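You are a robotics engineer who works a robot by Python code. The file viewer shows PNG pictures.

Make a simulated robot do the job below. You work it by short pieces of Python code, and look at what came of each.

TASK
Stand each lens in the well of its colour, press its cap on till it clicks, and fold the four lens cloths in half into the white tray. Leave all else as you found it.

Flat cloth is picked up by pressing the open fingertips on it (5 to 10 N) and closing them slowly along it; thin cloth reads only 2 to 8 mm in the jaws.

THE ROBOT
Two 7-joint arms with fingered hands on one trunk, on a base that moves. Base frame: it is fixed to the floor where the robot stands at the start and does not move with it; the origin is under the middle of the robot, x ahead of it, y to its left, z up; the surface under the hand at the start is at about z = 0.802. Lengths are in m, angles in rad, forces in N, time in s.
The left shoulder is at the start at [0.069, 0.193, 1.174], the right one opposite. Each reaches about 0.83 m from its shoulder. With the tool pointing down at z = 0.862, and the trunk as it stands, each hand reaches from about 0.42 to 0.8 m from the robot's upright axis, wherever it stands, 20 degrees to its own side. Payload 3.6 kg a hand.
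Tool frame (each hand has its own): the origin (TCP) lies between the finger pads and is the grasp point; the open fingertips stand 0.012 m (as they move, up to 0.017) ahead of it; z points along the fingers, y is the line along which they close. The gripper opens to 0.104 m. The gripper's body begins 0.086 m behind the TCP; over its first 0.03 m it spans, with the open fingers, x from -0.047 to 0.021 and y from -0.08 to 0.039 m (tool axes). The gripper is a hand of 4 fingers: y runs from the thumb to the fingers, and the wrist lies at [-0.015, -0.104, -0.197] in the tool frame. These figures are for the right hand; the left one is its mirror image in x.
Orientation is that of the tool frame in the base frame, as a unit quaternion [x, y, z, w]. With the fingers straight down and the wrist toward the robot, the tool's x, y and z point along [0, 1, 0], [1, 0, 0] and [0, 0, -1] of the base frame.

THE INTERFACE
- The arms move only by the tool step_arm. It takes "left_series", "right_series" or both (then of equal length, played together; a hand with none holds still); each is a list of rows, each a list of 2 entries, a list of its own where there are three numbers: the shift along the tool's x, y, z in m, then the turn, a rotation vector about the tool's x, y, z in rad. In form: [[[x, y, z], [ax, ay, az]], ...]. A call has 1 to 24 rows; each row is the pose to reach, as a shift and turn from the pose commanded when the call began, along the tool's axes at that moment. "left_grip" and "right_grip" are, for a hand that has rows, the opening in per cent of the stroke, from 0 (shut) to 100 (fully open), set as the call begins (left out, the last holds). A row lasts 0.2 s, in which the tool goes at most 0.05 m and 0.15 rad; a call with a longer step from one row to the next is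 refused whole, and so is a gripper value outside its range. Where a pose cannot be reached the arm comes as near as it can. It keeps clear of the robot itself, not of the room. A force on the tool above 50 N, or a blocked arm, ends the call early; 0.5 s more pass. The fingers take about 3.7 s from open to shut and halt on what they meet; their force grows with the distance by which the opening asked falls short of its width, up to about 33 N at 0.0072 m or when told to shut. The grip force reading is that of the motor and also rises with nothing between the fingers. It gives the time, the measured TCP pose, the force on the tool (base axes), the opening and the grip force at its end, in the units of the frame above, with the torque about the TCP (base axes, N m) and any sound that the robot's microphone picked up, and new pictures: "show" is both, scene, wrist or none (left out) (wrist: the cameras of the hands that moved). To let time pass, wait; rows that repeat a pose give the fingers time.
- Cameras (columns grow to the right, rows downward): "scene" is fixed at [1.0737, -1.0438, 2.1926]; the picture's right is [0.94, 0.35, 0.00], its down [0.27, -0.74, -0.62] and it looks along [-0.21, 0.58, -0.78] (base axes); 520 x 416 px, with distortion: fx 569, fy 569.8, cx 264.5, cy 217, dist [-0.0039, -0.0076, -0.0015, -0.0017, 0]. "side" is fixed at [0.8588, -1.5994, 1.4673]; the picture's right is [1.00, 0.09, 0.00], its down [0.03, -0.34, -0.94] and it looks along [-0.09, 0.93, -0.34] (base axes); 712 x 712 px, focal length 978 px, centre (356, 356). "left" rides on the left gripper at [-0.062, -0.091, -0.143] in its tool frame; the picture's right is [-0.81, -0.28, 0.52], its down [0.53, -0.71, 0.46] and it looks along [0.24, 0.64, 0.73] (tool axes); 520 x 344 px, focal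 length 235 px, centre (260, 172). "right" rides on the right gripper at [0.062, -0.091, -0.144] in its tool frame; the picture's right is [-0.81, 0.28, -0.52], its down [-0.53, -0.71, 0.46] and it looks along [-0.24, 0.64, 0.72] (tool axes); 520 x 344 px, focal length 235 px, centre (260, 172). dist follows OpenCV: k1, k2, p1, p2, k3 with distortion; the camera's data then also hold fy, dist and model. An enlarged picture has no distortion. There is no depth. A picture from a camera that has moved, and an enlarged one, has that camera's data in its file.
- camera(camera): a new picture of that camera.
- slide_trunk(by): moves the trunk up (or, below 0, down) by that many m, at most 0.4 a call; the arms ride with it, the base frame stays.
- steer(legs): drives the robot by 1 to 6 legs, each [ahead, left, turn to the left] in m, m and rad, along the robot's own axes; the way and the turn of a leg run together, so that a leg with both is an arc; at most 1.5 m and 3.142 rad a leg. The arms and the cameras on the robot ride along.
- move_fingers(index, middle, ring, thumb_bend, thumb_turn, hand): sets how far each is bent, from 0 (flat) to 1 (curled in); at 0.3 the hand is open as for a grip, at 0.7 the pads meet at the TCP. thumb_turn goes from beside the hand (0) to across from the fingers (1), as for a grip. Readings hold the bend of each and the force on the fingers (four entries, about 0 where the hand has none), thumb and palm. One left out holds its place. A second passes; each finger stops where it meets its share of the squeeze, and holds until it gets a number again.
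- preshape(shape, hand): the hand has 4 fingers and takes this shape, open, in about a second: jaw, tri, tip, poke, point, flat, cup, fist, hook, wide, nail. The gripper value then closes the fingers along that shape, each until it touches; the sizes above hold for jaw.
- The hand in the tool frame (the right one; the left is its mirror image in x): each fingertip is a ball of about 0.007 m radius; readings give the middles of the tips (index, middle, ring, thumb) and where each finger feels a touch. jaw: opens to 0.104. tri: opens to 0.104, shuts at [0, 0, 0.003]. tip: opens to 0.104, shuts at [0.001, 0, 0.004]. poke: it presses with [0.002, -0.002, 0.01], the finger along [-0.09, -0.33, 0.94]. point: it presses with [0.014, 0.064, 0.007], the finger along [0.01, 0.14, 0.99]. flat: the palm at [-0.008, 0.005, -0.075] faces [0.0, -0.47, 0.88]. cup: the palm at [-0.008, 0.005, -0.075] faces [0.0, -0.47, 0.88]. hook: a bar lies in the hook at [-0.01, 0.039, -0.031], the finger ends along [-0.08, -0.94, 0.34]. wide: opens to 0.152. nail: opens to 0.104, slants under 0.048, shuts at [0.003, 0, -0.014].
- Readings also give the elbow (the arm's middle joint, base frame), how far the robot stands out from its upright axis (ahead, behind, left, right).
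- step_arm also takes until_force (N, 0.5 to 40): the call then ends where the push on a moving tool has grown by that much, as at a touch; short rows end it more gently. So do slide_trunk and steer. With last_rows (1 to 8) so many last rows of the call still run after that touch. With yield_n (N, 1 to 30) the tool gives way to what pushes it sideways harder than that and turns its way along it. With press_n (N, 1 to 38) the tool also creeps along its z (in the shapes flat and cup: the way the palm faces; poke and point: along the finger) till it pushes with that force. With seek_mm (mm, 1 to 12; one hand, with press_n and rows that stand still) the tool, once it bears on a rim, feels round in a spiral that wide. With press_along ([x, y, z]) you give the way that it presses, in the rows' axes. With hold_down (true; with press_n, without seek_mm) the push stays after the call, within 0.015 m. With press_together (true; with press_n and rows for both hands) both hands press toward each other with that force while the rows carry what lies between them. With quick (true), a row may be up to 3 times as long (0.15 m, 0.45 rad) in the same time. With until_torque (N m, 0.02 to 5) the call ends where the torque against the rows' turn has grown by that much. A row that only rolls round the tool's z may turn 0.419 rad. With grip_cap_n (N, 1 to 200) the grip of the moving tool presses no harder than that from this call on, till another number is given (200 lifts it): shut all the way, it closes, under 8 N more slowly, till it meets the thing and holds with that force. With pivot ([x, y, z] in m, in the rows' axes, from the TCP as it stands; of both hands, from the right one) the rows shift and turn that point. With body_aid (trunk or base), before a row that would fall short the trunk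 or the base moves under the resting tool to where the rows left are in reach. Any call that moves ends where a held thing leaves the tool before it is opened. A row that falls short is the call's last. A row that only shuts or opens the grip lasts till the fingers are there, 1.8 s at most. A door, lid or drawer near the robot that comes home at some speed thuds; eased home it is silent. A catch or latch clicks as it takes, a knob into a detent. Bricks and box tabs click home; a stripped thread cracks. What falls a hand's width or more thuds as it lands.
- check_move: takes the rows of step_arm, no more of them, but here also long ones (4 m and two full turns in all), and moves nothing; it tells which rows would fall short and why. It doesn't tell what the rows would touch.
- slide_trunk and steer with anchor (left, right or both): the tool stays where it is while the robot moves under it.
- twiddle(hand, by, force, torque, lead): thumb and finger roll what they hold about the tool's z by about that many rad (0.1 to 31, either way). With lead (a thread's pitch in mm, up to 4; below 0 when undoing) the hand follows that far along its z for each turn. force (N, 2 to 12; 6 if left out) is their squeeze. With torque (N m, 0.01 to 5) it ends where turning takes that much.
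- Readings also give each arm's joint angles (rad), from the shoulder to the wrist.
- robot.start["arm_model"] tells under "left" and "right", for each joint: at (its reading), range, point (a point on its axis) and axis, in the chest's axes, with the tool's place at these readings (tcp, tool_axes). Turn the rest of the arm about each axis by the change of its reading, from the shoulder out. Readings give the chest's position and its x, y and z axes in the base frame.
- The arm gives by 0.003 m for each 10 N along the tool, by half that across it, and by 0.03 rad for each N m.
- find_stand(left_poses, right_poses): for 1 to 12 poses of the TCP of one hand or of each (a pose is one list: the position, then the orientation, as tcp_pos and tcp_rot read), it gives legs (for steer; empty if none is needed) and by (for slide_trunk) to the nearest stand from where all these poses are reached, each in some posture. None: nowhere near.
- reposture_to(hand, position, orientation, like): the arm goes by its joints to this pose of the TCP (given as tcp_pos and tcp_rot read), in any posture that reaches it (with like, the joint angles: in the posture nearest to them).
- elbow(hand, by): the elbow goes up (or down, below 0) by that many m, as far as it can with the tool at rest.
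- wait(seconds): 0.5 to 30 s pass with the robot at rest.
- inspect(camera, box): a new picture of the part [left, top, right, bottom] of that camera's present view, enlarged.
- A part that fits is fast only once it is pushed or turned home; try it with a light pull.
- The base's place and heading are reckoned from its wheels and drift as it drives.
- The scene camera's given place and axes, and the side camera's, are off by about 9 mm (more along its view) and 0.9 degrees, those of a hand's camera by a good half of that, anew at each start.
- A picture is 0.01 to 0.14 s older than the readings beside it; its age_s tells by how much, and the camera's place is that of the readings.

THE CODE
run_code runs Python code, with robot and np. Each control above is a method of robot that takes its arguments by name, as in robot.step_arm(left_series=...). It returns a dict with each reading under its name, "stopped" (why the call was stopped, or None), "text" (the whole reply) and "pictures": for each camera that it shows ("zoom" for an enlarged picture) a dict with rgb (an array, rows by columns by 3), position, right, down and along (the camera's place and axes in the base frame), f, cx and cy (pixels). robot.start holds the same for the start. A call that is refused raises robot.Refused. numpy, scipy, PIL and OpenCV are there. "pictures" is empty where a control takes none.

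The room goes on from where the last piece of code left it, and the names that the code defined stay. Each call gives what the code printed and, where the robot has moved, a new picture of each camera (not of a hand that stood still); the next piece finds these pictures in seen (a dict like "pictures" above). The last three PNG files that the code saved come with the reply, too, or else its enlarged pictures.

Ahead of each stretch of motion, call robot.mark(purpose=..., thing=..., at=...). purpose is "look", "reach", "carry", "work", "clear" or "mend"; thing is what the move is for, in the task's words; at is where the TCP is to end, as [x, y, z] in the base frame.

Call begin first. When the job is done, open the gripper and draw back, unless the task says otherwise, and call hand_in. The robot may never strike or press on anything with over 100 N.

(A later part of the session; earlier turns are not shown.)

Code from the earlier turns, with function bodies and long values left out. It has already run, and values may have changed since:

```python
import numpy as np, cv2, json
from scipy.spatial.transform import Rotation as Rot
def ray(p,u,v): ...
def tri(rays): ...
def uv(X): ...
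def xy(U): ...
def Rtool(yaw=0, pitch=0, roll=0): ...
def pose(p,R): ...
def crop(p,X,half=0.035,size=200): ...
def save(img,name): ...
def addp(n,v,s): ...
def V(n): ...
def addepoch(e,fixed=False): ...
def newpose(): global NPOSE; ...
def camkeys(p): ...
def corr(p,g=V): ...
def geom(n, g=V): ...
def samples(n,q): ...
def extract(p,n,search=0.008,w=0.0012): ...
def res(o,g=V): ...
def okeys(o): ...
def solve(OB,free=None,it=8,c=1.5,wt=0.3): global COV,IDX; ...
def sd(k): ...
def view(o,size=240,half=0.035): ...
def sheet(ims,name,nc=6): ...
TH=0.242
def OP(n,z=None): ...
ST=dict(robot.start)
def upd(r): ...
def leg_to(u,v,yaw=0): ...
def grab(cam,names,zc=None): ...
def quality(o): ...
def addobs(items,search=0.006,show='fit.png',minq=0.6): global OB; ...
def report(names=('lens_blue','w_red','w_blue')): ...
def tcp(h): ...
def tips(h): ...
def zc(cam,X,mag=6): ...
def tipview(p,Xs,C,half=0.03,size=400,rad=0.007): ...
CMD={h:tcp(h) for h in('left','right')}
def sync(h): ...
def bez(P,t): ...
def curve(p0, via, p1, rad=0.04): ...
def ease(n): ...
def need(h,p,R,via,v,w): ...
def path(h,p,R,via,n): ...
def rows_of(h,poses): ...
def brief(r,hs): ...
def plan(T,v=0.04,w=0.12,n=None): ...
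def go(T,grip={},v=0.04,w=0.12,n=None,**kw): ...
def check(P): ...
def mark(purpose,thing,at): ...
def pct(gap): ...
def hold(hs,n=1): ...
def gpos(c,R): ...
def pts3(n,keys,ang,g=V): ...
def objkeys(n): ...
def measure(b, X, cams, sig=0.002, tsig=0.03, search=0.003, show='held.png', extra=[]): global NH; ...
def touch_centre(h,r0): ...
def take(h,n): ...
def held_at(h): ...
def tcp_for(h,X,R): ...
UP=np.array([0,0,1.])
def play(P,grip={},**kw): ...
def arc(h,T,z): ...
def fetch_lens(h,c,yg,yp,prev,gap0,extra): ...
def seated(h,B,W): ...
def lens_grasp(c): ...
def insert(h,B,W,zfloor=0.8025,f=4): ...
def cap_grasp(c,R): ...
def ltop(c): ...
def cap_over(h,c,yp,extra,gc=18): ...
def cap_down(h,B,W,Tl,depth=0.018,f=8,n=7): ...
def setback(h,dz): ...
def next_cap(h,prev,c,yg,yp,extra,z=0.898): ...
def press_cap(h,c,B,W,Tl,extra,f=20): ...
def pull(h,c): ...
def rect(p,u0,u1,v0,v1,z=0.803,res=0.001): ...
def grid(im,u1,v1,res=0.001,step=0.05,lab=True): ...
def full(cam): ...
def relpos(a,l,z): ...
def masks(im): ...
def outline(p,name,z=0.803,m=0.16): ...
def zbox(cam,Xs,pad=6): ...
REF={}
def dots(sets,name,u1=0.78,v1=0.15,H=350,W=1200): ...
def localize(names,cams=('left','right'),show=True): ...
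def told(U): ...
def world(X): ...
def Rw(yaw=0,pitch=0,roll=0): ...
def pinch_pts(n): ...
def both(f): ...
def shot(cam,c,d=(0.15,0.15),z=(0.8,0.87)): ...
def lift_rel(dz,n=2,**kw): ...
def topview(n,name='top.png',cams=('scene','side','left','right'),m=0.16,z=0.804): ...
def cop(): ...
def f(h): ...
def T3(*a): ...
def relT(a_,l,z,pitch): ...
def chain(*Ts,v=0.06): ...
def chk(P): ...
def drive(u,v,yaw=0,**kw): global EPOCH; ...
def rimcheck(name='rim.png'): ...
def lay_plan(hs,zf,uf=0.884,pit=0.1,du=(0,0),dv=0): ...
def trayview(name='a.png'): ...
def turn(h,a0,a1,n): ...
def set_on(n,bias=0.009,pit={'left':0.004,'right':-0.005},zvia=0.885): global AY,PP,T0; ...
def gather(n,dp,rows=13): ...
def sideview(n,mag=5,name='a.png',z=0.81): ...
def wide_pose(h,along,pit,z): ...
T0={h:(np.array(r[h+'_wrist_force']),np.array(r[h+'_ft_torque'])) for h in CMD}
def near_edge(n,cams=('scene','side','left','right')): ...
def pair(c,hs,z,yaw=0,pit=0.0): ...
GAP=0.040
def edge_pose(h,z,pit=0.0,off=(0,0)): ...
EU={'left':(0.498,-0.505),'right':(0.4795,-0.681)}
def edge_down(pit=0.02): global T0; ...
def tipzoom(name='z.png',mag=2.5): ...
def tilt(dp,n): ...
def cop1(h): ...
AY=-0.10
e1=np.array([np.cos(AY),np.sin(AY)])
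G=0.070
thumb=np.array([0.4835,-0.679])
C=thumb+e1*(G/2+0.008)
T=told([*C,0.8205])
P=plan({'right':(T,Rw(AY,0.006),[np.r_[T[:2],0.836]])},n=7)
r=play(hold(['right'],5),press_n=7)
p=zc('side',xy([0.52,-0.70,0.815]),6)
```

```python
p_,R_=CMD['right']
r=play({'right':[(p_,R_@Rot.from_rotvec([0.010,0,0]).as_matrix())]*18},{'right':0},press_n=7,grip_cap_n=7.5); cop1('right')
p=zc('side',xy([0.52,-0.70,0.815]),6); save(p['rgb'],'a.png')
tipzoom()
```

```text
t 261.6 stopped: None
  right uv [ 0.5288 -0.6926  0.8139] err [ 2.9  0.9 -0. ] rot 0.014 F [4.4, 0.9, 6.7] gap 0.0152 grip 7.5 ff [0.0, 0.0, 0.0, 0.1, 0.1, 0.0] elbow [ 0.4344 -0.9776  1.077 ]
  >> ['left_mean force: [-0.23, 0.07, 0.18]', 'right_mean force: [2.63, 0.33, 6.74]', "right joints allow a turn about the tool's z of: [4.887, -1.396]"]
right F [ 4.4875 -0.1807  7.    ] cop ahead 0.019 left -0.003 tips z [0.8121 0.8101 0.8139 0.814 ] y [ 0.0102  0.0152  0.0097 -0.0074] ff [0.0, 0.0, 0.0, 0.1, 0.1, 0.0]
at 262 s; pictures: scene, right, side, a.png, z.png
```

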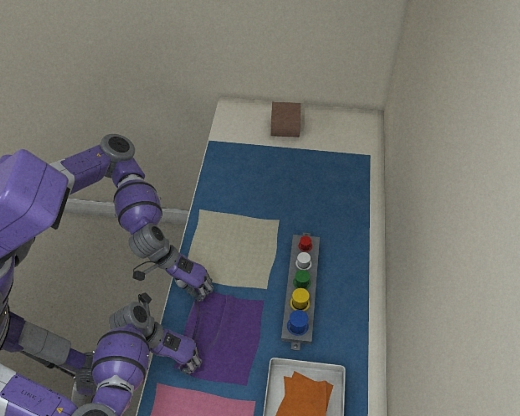

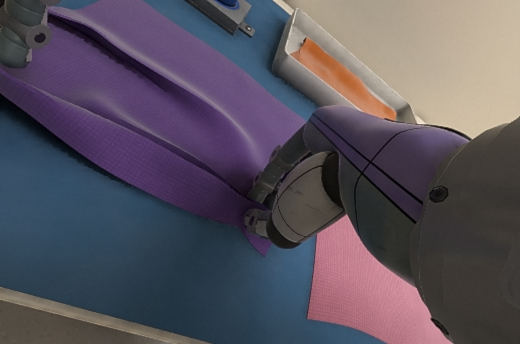

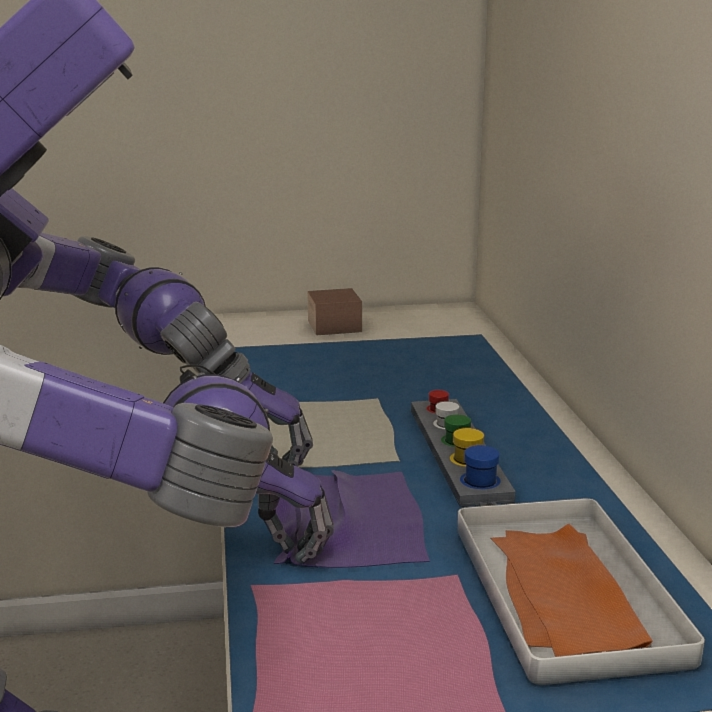

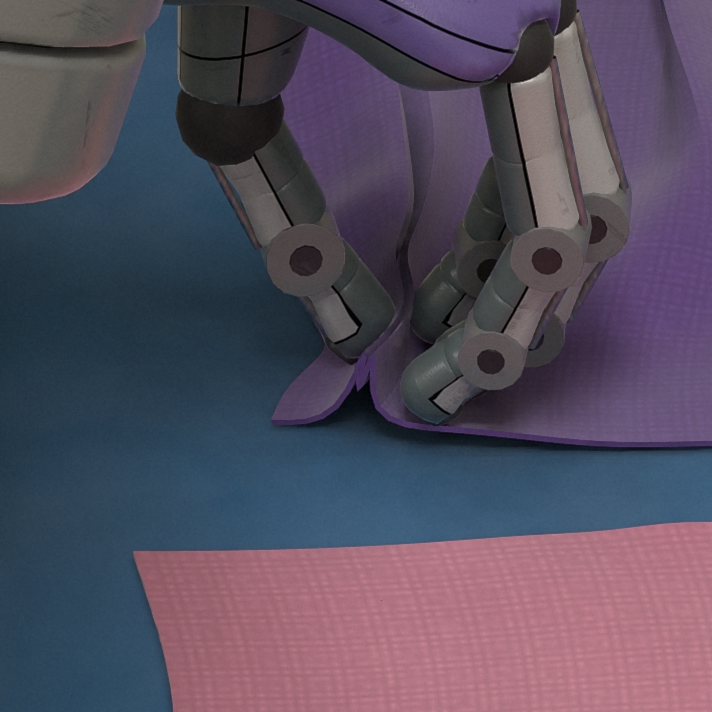

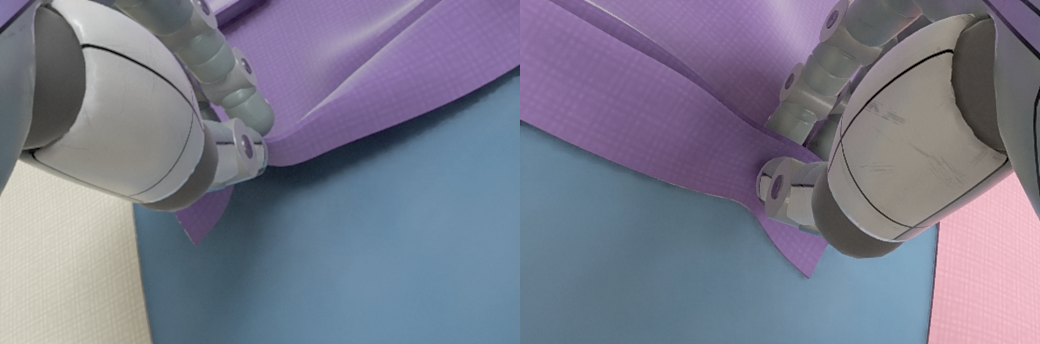

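```python
r=play(hold(['right'],3),{'right':0},grip_cap_n=18)
print(ST['right_fingertips'])
p_,R_=CMD['right']
mark('carry','purple cloth',p_+UP*0.026)
r=play({'right':[(p_+UP*0.028*s,R_) for s in ease(4)]})
sync('right')
print(ST['right_fingertips'])
p=zc('side',xy([0.52,-0.70,0.825]),6); save(p['rgb'],'a.png')
tipzoom()
```

```text
t 262.6 stopped: None
  right uv [ 0.5284 -0.6931  0.8137] err [ 2.6  0.3 -0.2] rot 0.013 F [3.7, -0.3, 6.1] gap 0.0116 grip 18.4 ff [0.0, 0.1, 0.0, 0.0, 0.0, 0.0] elbow [ 0.4344 -0.9776  1.077 ]
  >> ['left_mean force: [-0.44, 0.19, 0.21]', 'right_mean force: [3.94, 0.27, 6.43]', "right joints allow a turn about the tool's z of: [4.887, -1.396]"]
[[0.0061, 0.0098, 0.0025], [-0.0107, 0.0133, 0.0031], [-0.0274, 0.0081, 0.0002], [0.0021, -0.0039, 0.0]]
t 263.8 stopped: None
  right uv [ 0.5253 -0.6924  0.8385] err [-0.6  0.3 -3.4] rot 0.003 F [0.3, 0.0, -0.5] gap 0.0069 grip 17.9 ff [0.0, 0.0, 0.1, 0.1, 0.1, 0.0] elbow [ 0.4378 -0.9805  1.09  ]
  >> ["right joints allow a turn about the tool's z of: [4.887, -1.222]"]
[[0.0066, 0.0112, 0.0039], [-0.0113, 0.0087, 0.0031], [-0.0275, 0.0043, 0.0006], [0.0016, -0.0035, 0.0011]]
at 264 s; pictures: scene, right, side, a.png, z.png
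```

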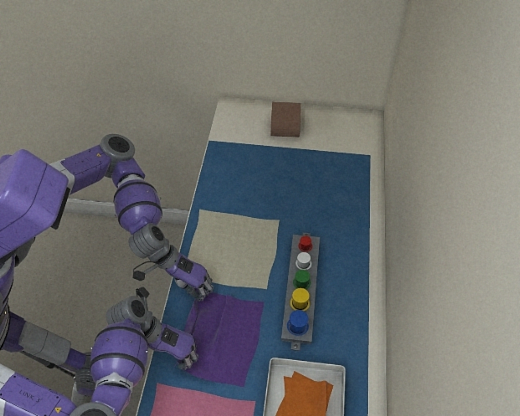

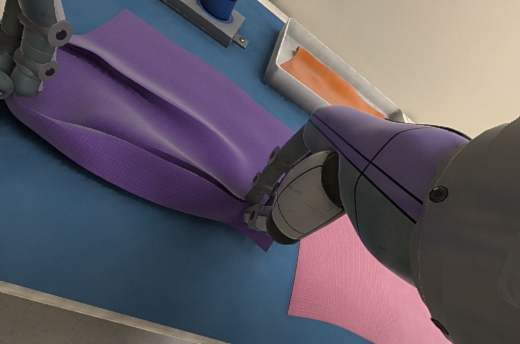

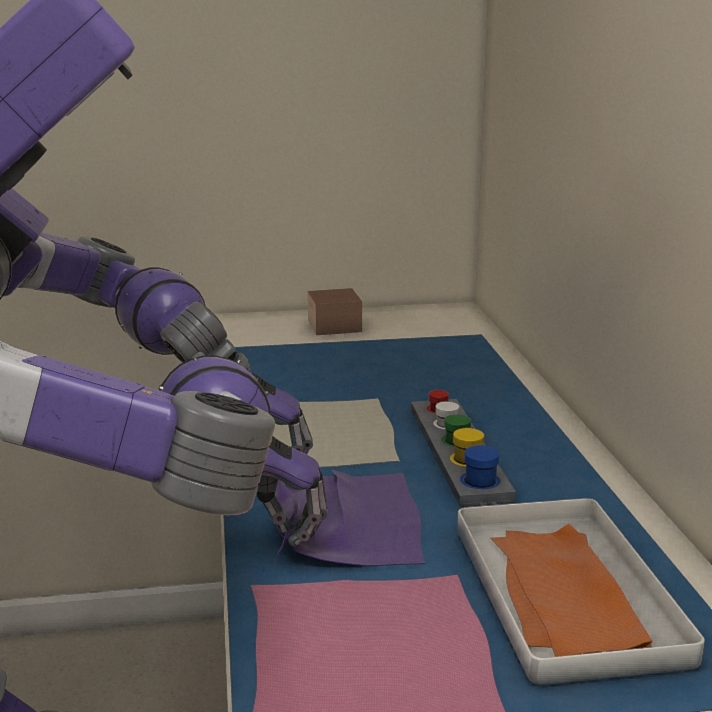

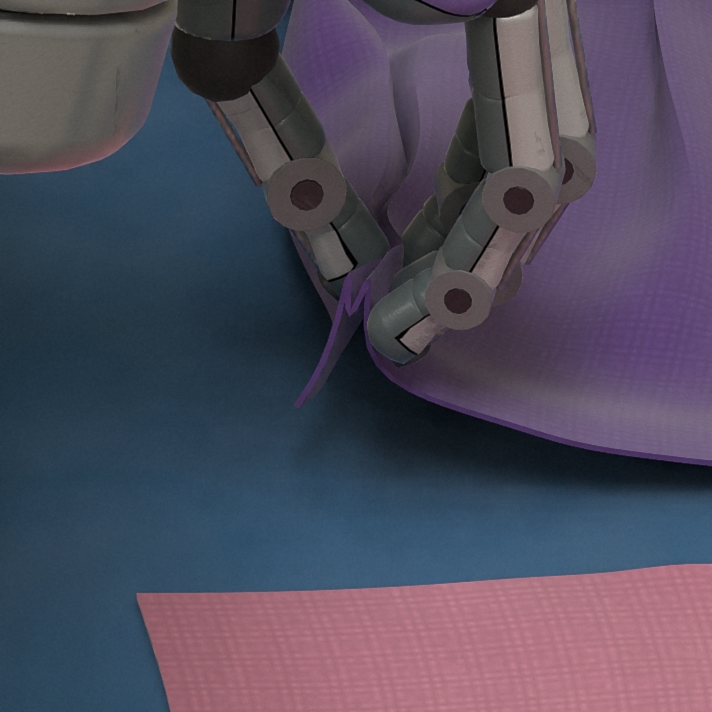

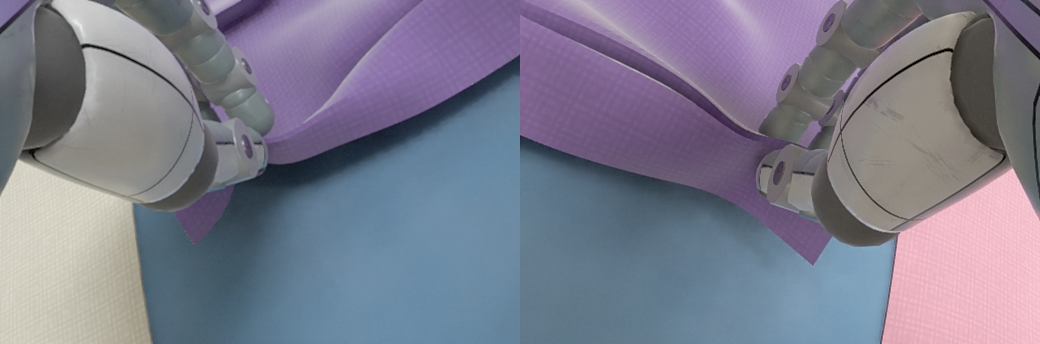

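```python
x0,y0,h0=ST['robot x, y, heading']; hd=h0-TH; print(uv([x0,y0]),hd)
HS=0.089
def liftT(zl,zr,a=0.50,l=-0.08,pit=0.15):
    out={}
    for h,s,z in(('left',1,zl),('right',-1,zr)):
        p0=uv(CMD[h][0]); 
        out[h]=(relpos(a,l+s*HS,z),Rtool(hd,pit),[xy([p0[0]+0.035,p0[1],0.93]),xy([0.585,p0[1]-0.01,z-0.02]),xy([0.583,p0[1]-0.08,z])])
    return out
P=plan(liftT(1.07,1.055),v=0.032); print(len(P['left']),chk(P))
```

```text
[ 0.0754 -0.7053] 0.0050000000000000044
16 every row is in reach
at 264 s; pictures: scene, side
```

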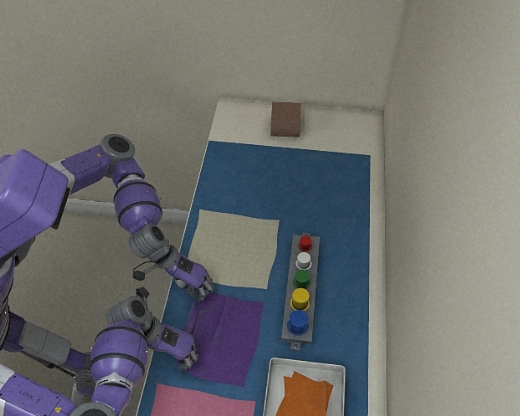

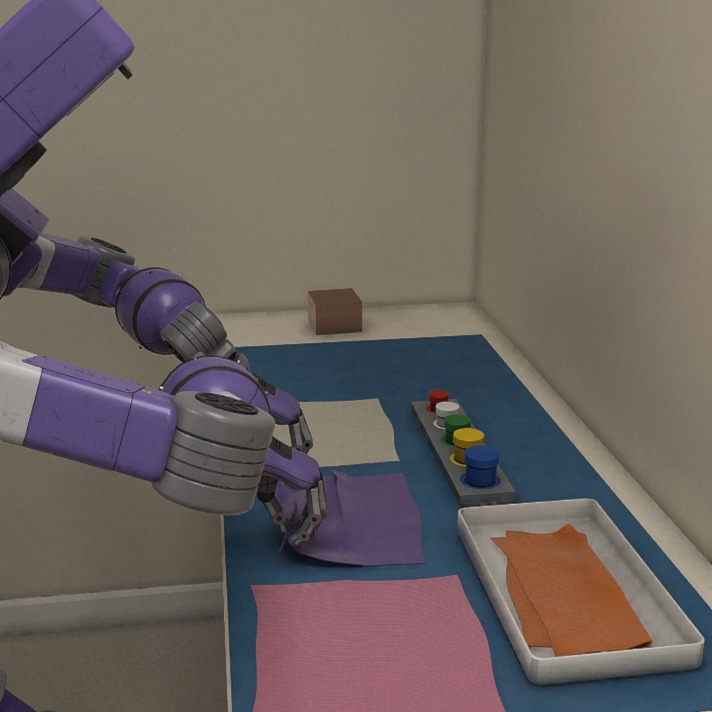

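```python
mark('carry','purple cloth',P['right'][-1][0])
r=play(P)
save(zc('side',xy([0.58,-0.80,0.94]),2.2)['rgb'],'a.png')
```

```text
t 267.9 stopped: None
  left uv [ 0.5752 -0.6943  1.0693] err [-0.  -0.5 -0.7] rot 0.007 F [-0.3, -0.1, 0.0] gap 0.0092 grip 11.6 ff [0.0, 0.0, 0.0, 0.0, 0.0, 0.0] elbow [ 0.4378 -0.4006  1.18  ]
  right uv [ 0.5772 -0.8729  1.0546] err [ 1.3 -0.8 -0.4] rot 0.006 F [-0.3, 0.1, -0.4] gap 0.0026 grip 17.6 ff [0.0, 0.0, 0.0, 0.0, 0.0, 0.0] elbow [ 0.3309 -1.1508  1.192 ]
  >> ["left joints allow a turn about the tool's z of: [4.014, -2.094]", "right joints allow a turn about the tool's z of: [5.236, -0.698]"]
at 268 s; pictures: scene, right, left, side, a.png
```

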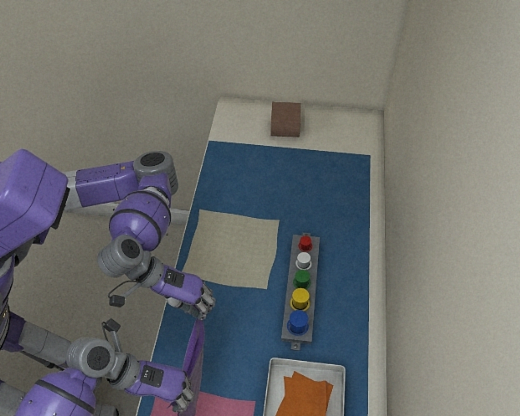

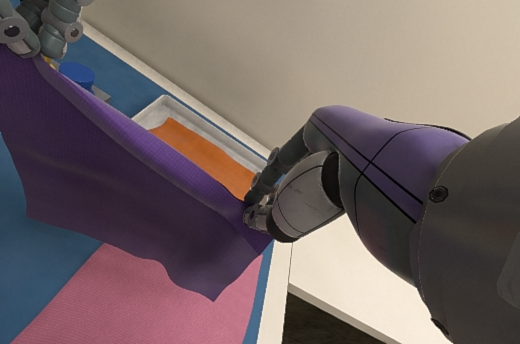

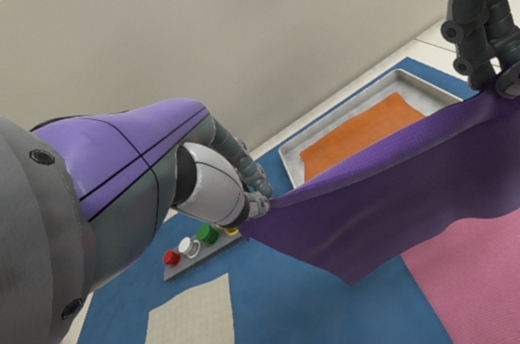

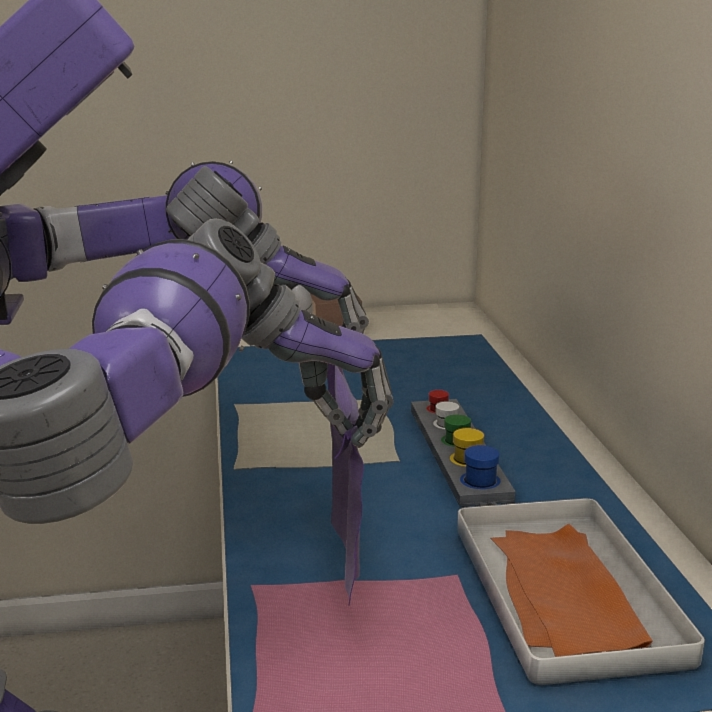

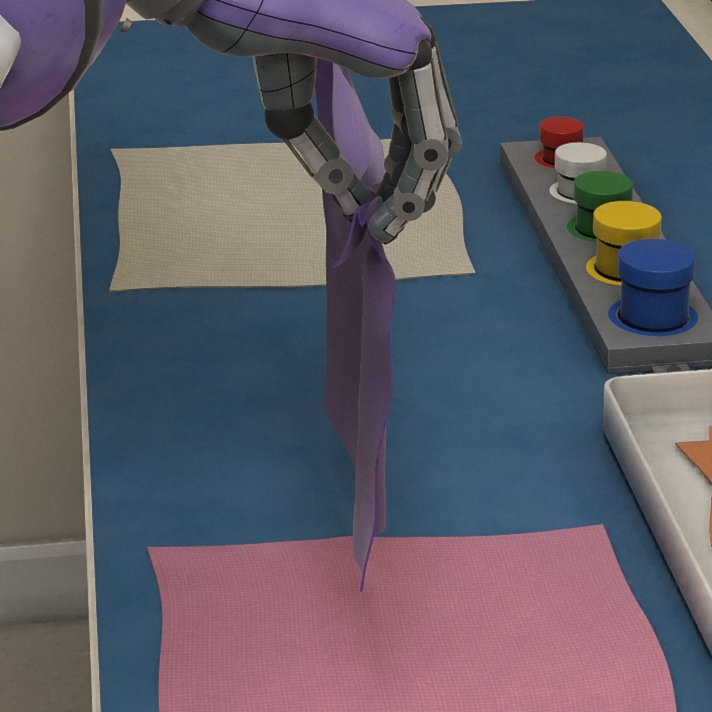

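```python
pl,pr,ps=full('left'),full('right'),full('side')
print(pl['rgb'].shape,pr['rgb'].shape,ps['rgb'].shape)
sheet([pl['rgb'],pr['rgb']],'z.png',1)
```

```text
(344, 520, 3) (344, 520, 3) (712, 712, 3)
at 271 s; pictures: z.png
```

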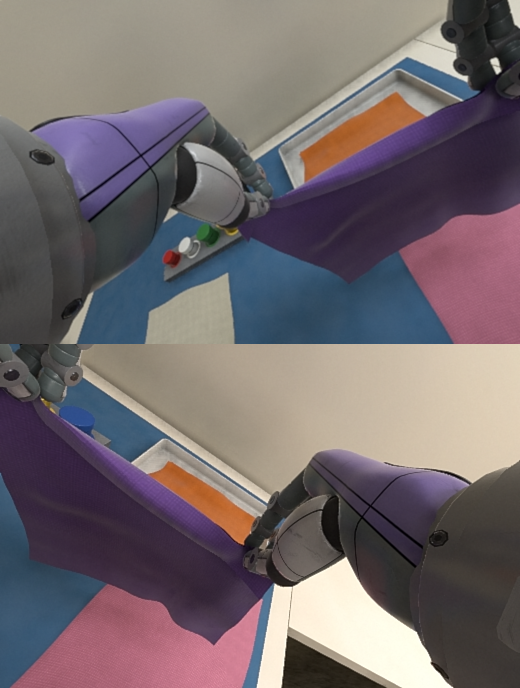

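```python
zs=zc('side',xy([0.58,-0.80,0.90]),3); save(zs['rgb'],'a.png')
X,e=tri([ray(corr(pl),352,283),ray(corr(pr),29,214)]); print('BL',uv(X),e)
X,e=tri([ray(corr(ps),349,605),ray(corr(pr),215,300)]); print('BR',uv(X),e)
for h in CMD: print(h,uv(world(tcp(h)[0])),ST[h+'_finger_gap'])
```

```text
BL [ 0.5696 -0.6878  0.8737] [0.0003060435074262011, 0.0003060435074258979]
BR [ 0.5683 -0.9159  0.8792] [0.0011784907241469827, 0.0011784907241468078]
left [ 0.5757 -0.6847  1.0693] 0.0092
right [ 0.5782 -0.8633  1.0546] 0.0026
at 274 s; pictures: a.png
```

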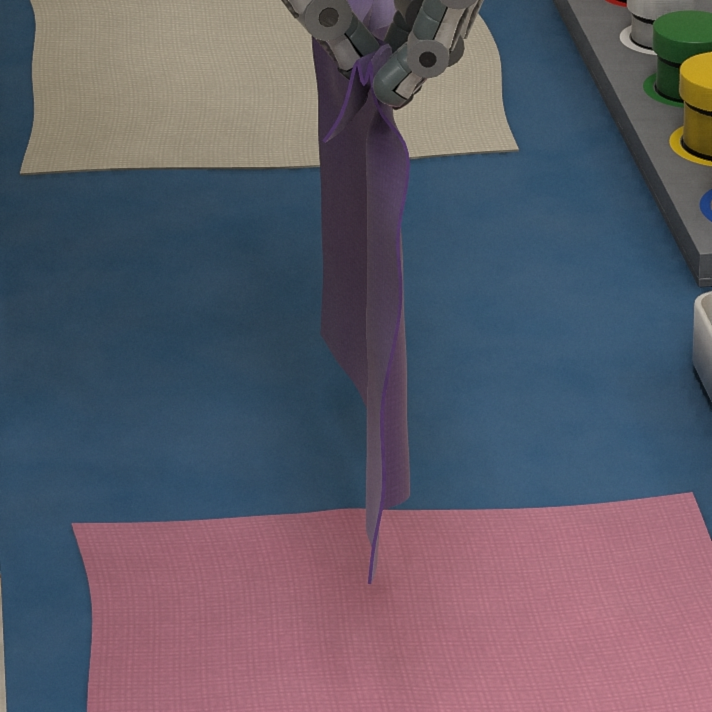

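```python
zl=zc('left',xy([0.565,-0.67,1.04]),3); zr=zc('right',xy([0.565,-0.88,1.04]),3); zl2=zc('left',xy([0.565,-0.85,1.04]),3); zr2=zc('right',xy([0.565,-0.70,1.03]),3)
g=lambda p:(255*(p['rgb']/255.)**0.6).astype(np.uint8)
sheet([g(zl),g(zr),g(zl2),g(zr2)],'z.png',2)
zs=zc('side',xy([0.58,-0.86,0.96]),3.2); save(g(zs),'a.png')
zb=zc('right',xy([0.568,-0.90,0.88]),3); zb2=zc('right',xy([0.568,-0.70,0.88]),3); zb3=zc('left',xy([0.568,-0.70,0.88]),3); zt=zc('scene',xy([0.57,-0.72,1.0]),5)
sheet([g(zb),g(zb2),g(zb3),g(zt)[:344]],'b.png',2)
print(ST['clock'],zl['rgb'].shape,zt['rgb'].shape)
```

```text
267.9 (344, 520, 3) (417, 520, 3)
at 278 s; pictures: z.png, a.png, b.png
```

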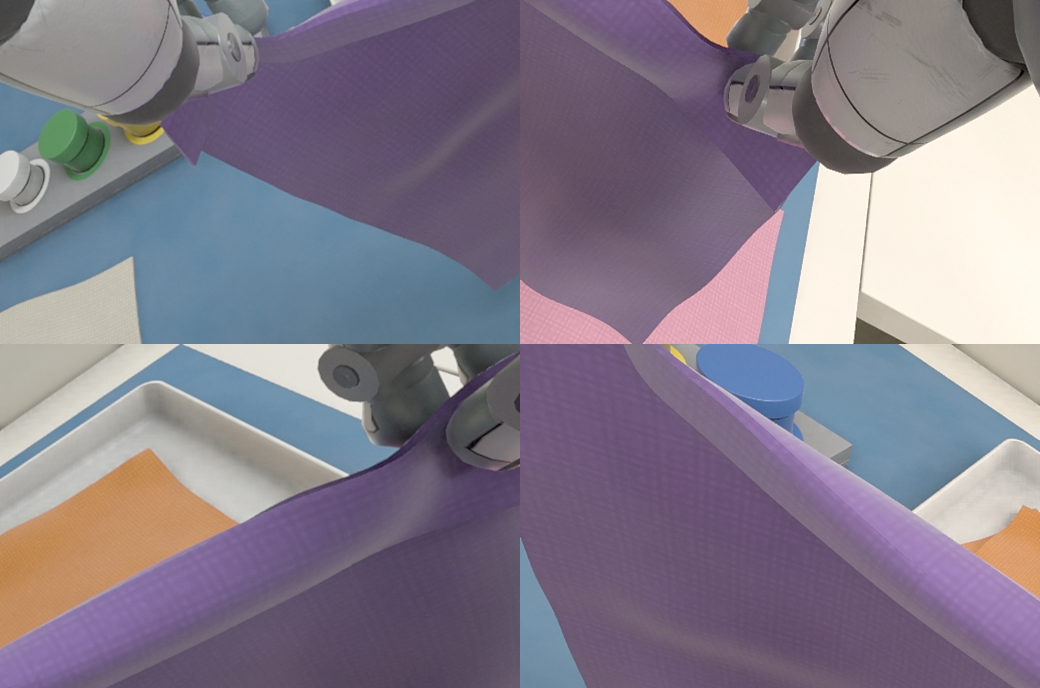

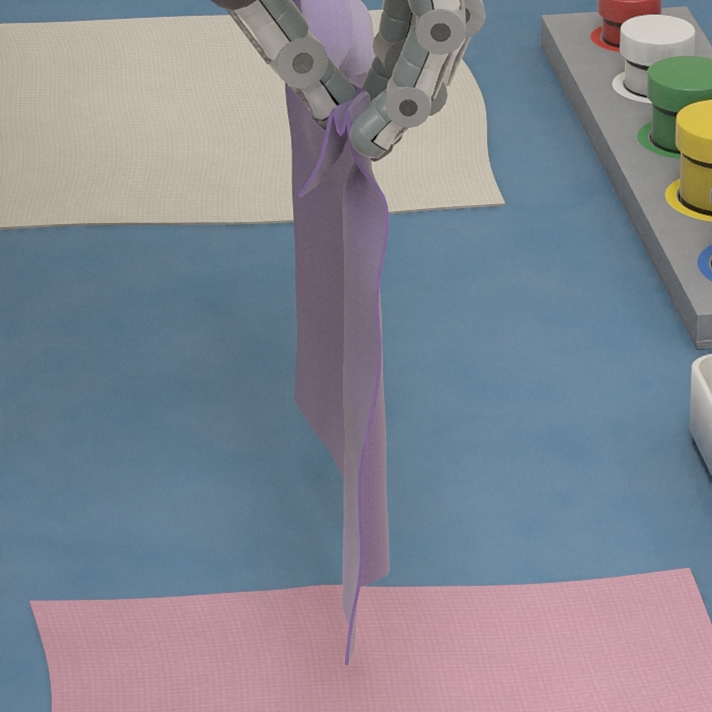

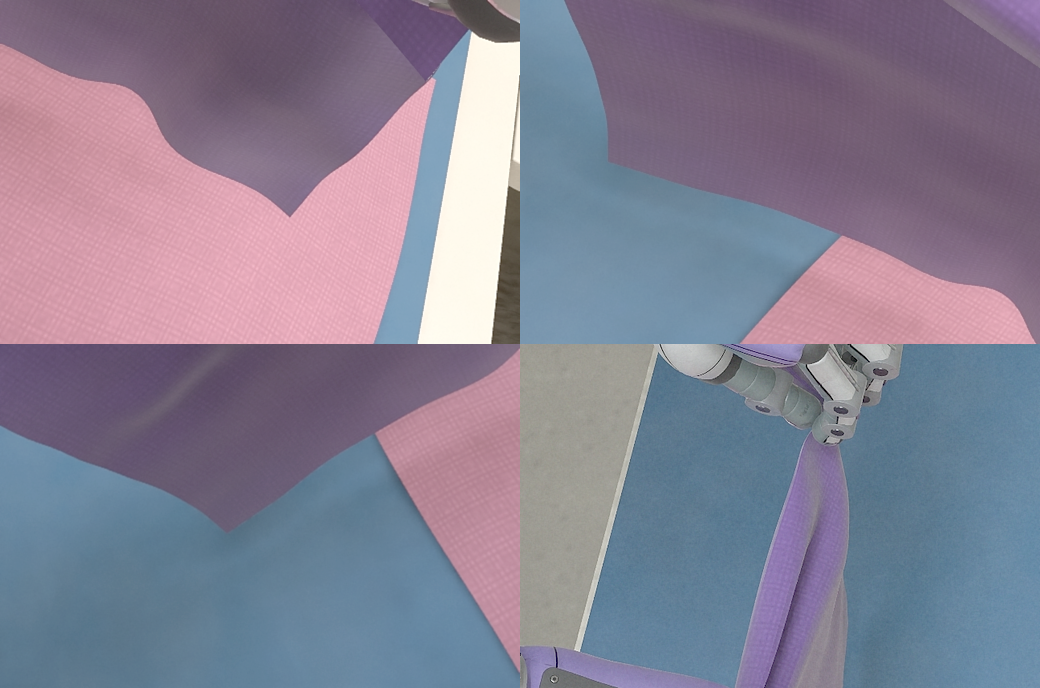

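```python
for nm,rs in (('BR',[(zb,290,216),(zs,347,664)]),('BL',[(zb2,89,161),(zb3,227,189),(zs,296,401)]),('TR',[(zr,256,211),(zs,300,196)])):
    X,e=tri([ray(corr(p),a,b) for p,a,b in rs]); print(nm,uv(X),np.round(e,4))
o,d=ray(corr(zl),194,165)
for t in (0.15,0.17,0.19,0.21): print(t,uv(o+d*t))
R=REF['purple']; print(R.min(0),R.max(0))
```

```text
BR [ 0.5683 -0.9155  0.8783] [0.0002 0.0002]
BL [ 0.5816 -0.6769  0.8393] [0.0004 0.0005 0.0003]
TR [ 0.5587 -0.8849  1.0328] [0. 0.]
0.15 [ 0.5414 -0.6792  1.089 ]
0.17 [ 0.5522 -0.6705  1.0745]
0.19 [ 0.563  -0.6618  1.0601]
0.21 [ 0.5737 -0.6531  1.0457]
[ 0.463 -0.729] [ 0.725 -0.469]
at 278 s; pictures: none, as the robot has not moved
```

```python
mark('carry','purple cloth',told([0.67,-0.905,1.055]))
r=drive(0.17,-0.74)
localize(['pink','cream']); rimcheck()
```

```text
t 280.0 stopped: None
  left uv [ 0.6709 -0.7428  1.0696] err [-0.  -0.5 -0.7] rot 0.008 F [0.0, -0.3, 0.0] gap 0.0092 grip 11.5 ff [0.1, 0.1, 0.0, 0.0, 0.1, 0.0] elbow [ 0.5344 -0.4471  1.18  ]
  right uv [ 0.6712 -0.9215  1.0542] err [ 1.2 -0.8 -0.4] rot 0.008 F [-0.2, -0.3, -0.6] gap 0.0026 grip 18.0 ff [0.1, 0.1, 0.0, 0.0, 0.0, 0.0] elbow [ 0.4222 -1.1981  1.192 ]
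base [ 0.1713 -0.753 ] -0.006000000000000005 [0.55, 0.26, 0.37, 0.51]
drift [-0.0073  0.0086  0.0067] n 224 med res 0.0008580547197649947
at 280 s; pictures: scene, right, left, side, loc.png, rim.png
```

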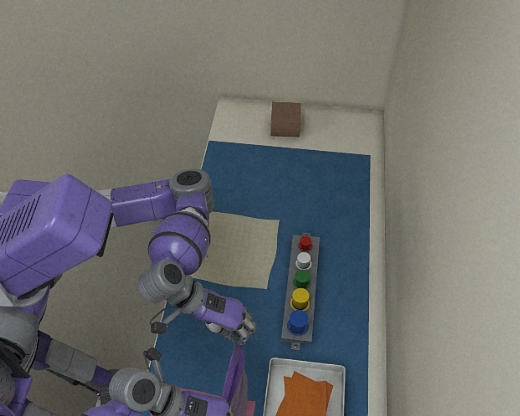

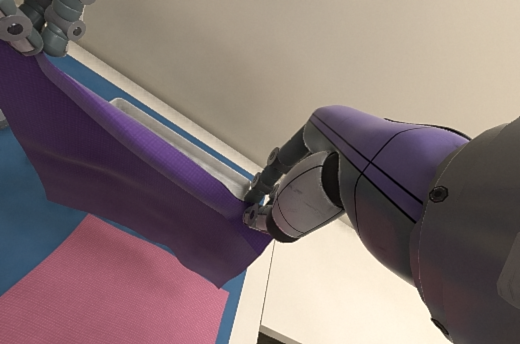

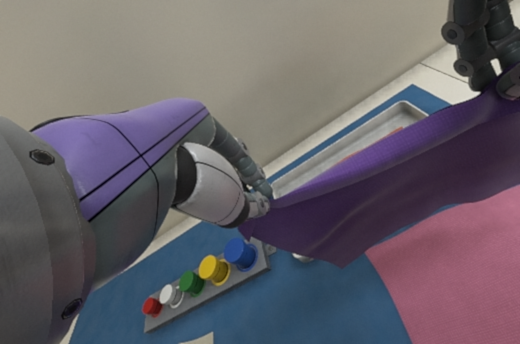

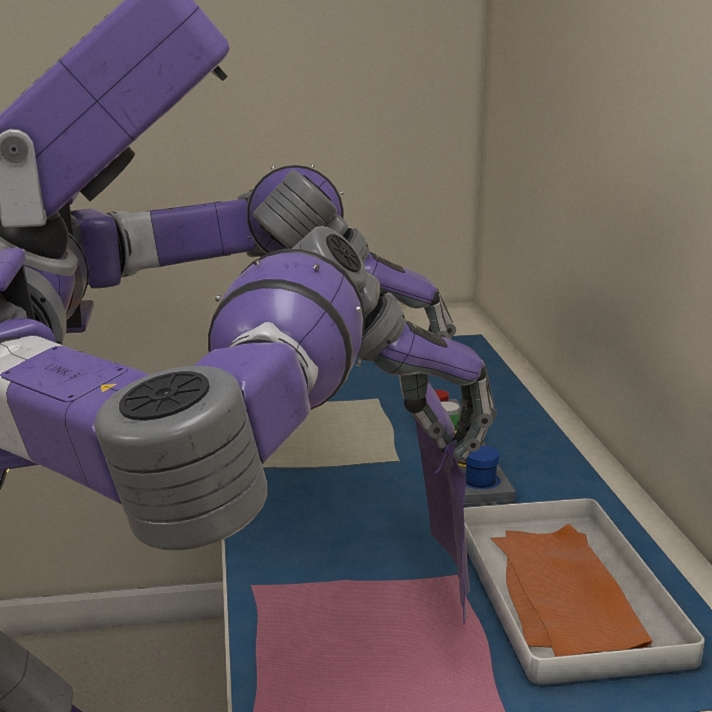

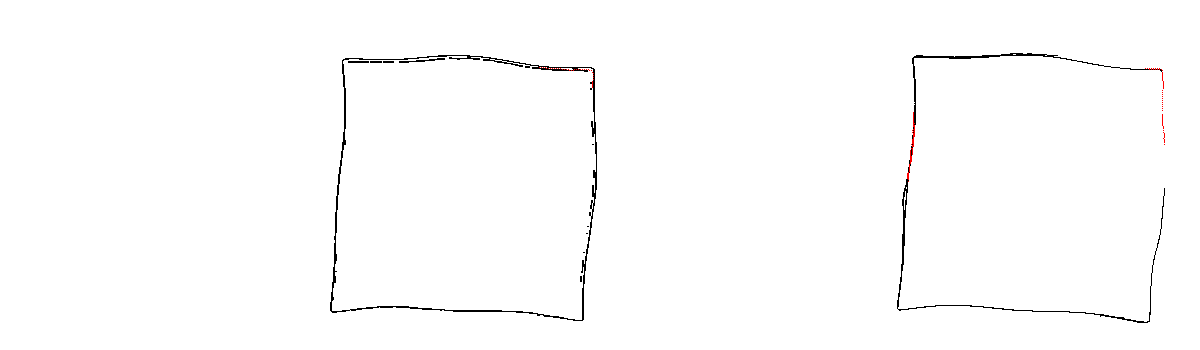

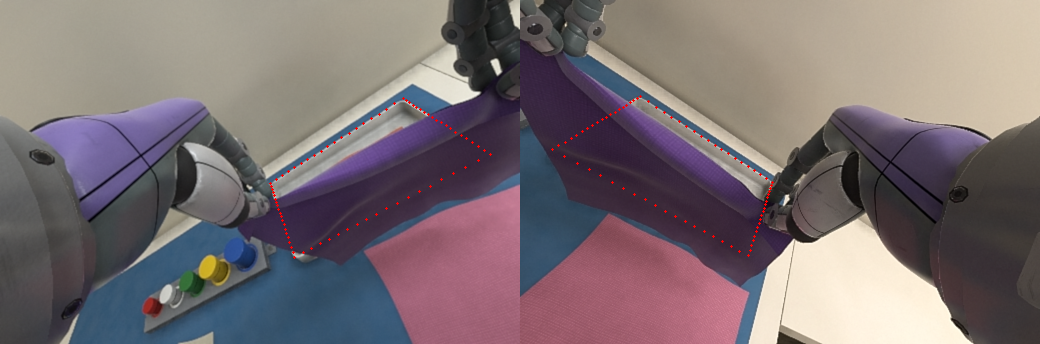

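```python
def strokes(WL,WR,n,pit,vv=None,rad=0.04):
    # common-parameter path for both hands through matching waypoints (world u,v,z)
    A=[np.r_[CMD['left'][0],CMD['right'][0]]]+[np.r_[told(a),told(b)] for a,b in zip(WL,WR)]
    A=np.array(A); d=np.r_[0,np.cumsum(np.maximum(np.linalg.norm(np.diff(A[:,:3],axis=0),axis=1),np.linalg.norm(np.diff(A[:,3:],axis=0),axis=1)))]
    from scipy.interpolate import PchipInterpolator
    f=PchipInterpolator(d,A,axis=0); out={h:[] for h in CMD}
    for s in ease(n):
        x=f(s*d[-1])
        for h,q in(('left',x[:3]),('right',x[3:])):
            R0=CMD[h][1]; R1=Rw(0,pit[h] if isinstance(pit,dict) else pit); rv=Rot.from_matrix(R0.T@R1).as_rotvec()
            out[h].append((q,R0@Rot.from_rotvec(rv*s).as_matrix()))
    return out
vl,vr=-0.8165+0.0875,-0.8165-0.0875
L1=[(0.72,1.059),(0.78,1.054),(0.81,1.031),(0.86,0.977),(0.912,0.916)]
P1=strokes([(u,vl,z) for u,z in L1],[(u-(0.004 if u>0.8 else 0),vr,z-0.046) for u,z in L1],20,0.15)
print(chk(P1))
keep=dict(CMD)
for h in CMD: CMD[h]=P1[h][-1]
P2=strokes([(0.872,vl,0.906),(0.835,vl,0.882),(0.808,vl,0.85),(0.803,vl,0.832)],[(0.888,vr,0.866),(0.866,vr,0.858),(0.847,vr,0.846),(0.843,vr,0.832)],12,0.05)
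CMD.update(keep)
print(chk({h:P1[h][1::2]+P2[h] for h in CMD}))
for h in CMD: print(h,uv(world(tcp(h)[0])))
```

```text
every row is in reach
every row is in reach
left [ 0.6689 -0.7332  1.0696]
right [ 0.6704 -0.9119  1.0542]
at 283 s; pictures: scene, side
```

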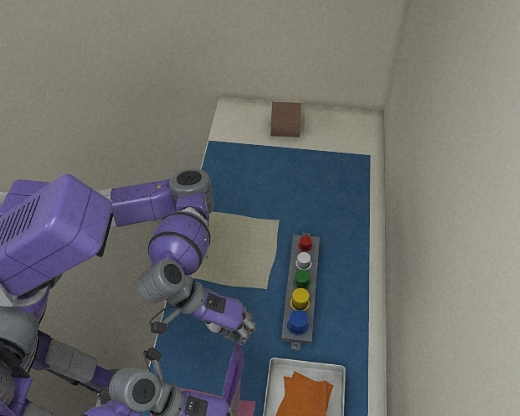

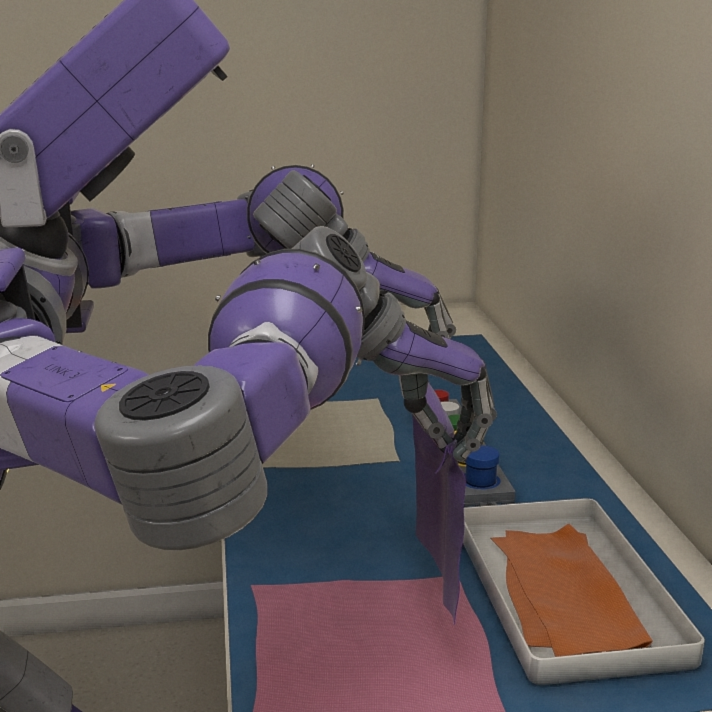

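```python
mark('work','purple cloth',P1['right'][-1][0])
r=play(P1)
trayview('a.png')
topview('tray',m=0.17,z=0.812,cams=('side','left','right'))
```

```text
t 287.9 stopped: None
  left uv [ 0.9132 -0.7389  0.9154] err [-1.1  1.1 -0.6] rot 0.008 F [0.1, -1.0, -0.3] gap 0.0092 grip 12.1 ff [0.0, 0.1, 0.0, 0.1, 0.0, 0.0] elbow [ 0.5488 -0.5516  1.111 ]
  right uv [ 0.9093 -0.9136  0.8695] err [ 0.1  1.6 -0.5] rot 0.007 F [-0.3, 0.7, 0.3] gap 0.0026 grip 17.8 ff [0.0, 0.0, 0.1, 0.0, 0.1, 0.1] elbow [ 0.5236 -1.0583  1.105 ]
  >> ["left joints allow a turn about the tool's z of: [0.698, -0.524]", "right joints allow a turn about the tool's z of: [0.698, -0.349]"]
at 288 s; pictures: scene, right, left, side, a.png, top.png
```

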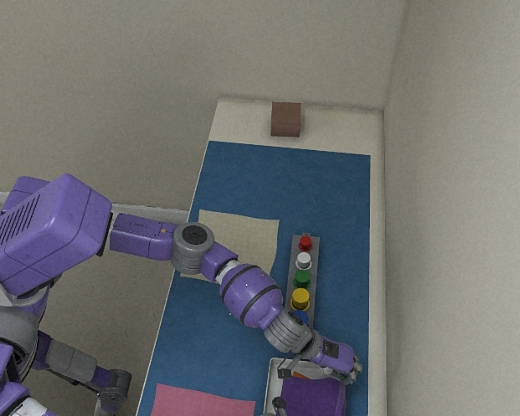

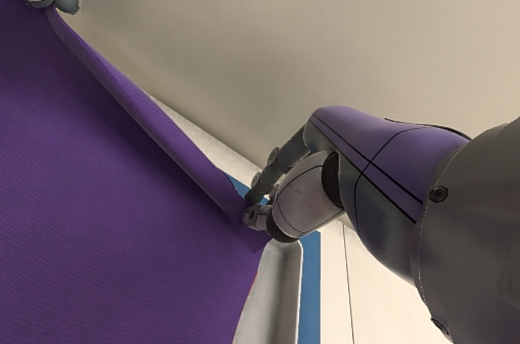

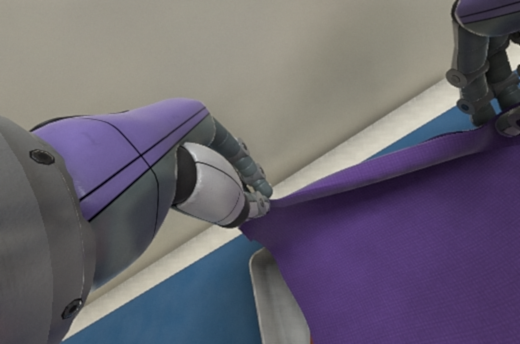

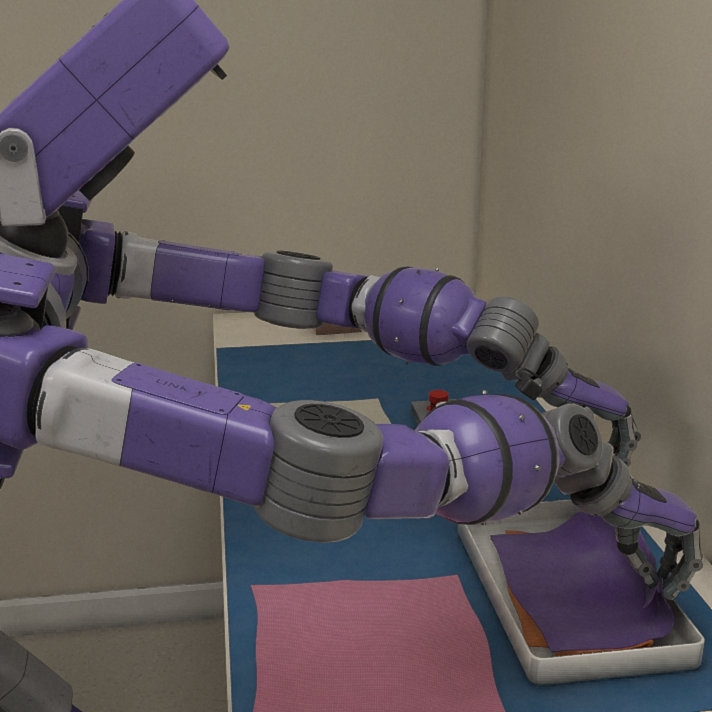

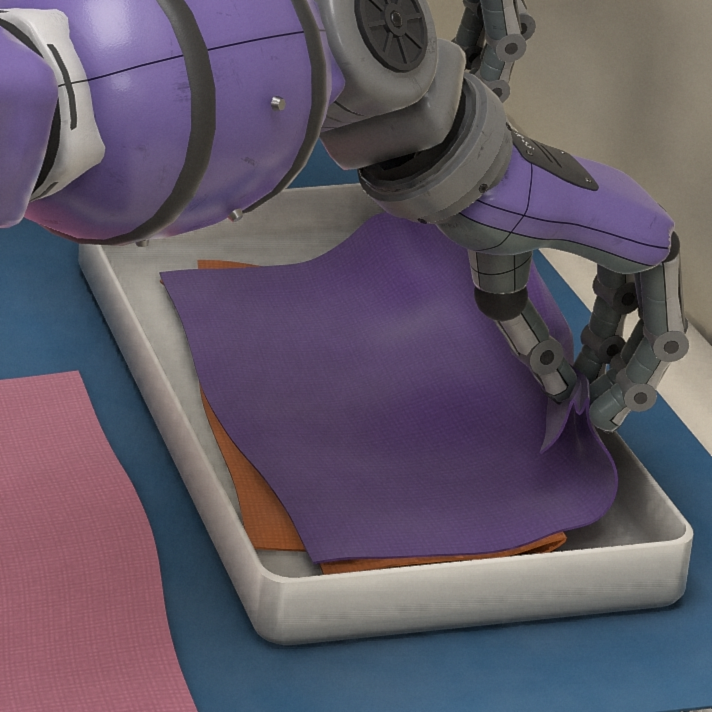

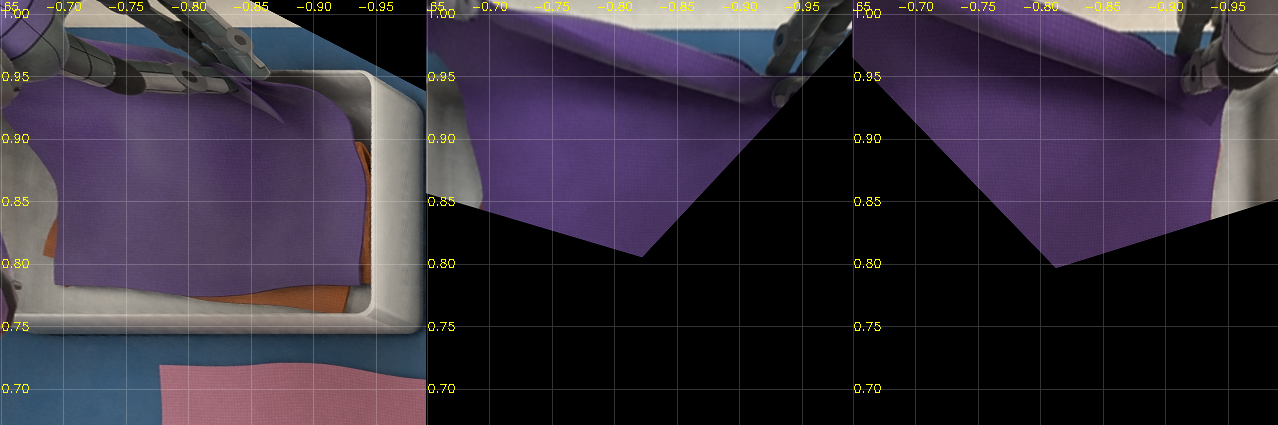

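```python
vl,vr=-0.728,-0.902
P2=strokes([(0.872,vl,0.906),(0.835,vl,0.883),(0.808,vl,0.852),(0.806,vl,0.834)],[(0.888,vr,0.867),(0.865,vr,0.861),(0.845,vr,0.850),(0.845,vr,0.836)],13,0.05)
t=chk(P2); print(t); assert 'every row' in t
mark('work','purple cloth',P2['right'][-1][0])
r=play(P2)
trayview('a.png')
topview('tray',m=0.17,z=0.813,cams=('side','left','right'))
```

```text
every row is in reach
t 294.3 stopped: None
  left uv [ 0.8074 -0.7369  0.8336] err [-1.   1.5 -0.4] rot 0.011 F [-0.3, 0.2, 0.1] gap 0.0092 grip 11.9 ff [0.0, 0.0, 0.0, 0.0, 0.0, 0.0] elbow [ 0.5285 -0.4879  1.067 ]
  right uv [ 0.8457 -0.9123  0.8353] err [-0.3  0.5 -0.7] rot 0.008 F [0.0, 0.0, -0.2] gap 0.0026 grip 17.8 ff [0.1, 0.0, 0.0, 0.1, 0.1, 0.1] elbow [ 0.5058 -1.0931  1.098 ]
  >> ["left joints allow a turn about the tool's z of: [1.571, -0.873]", "right joints allow a turn about the tool's z of: [1.396, -0.349]"]
at 294 s; pictures: scene, right, left, side, a.png, top.png
```

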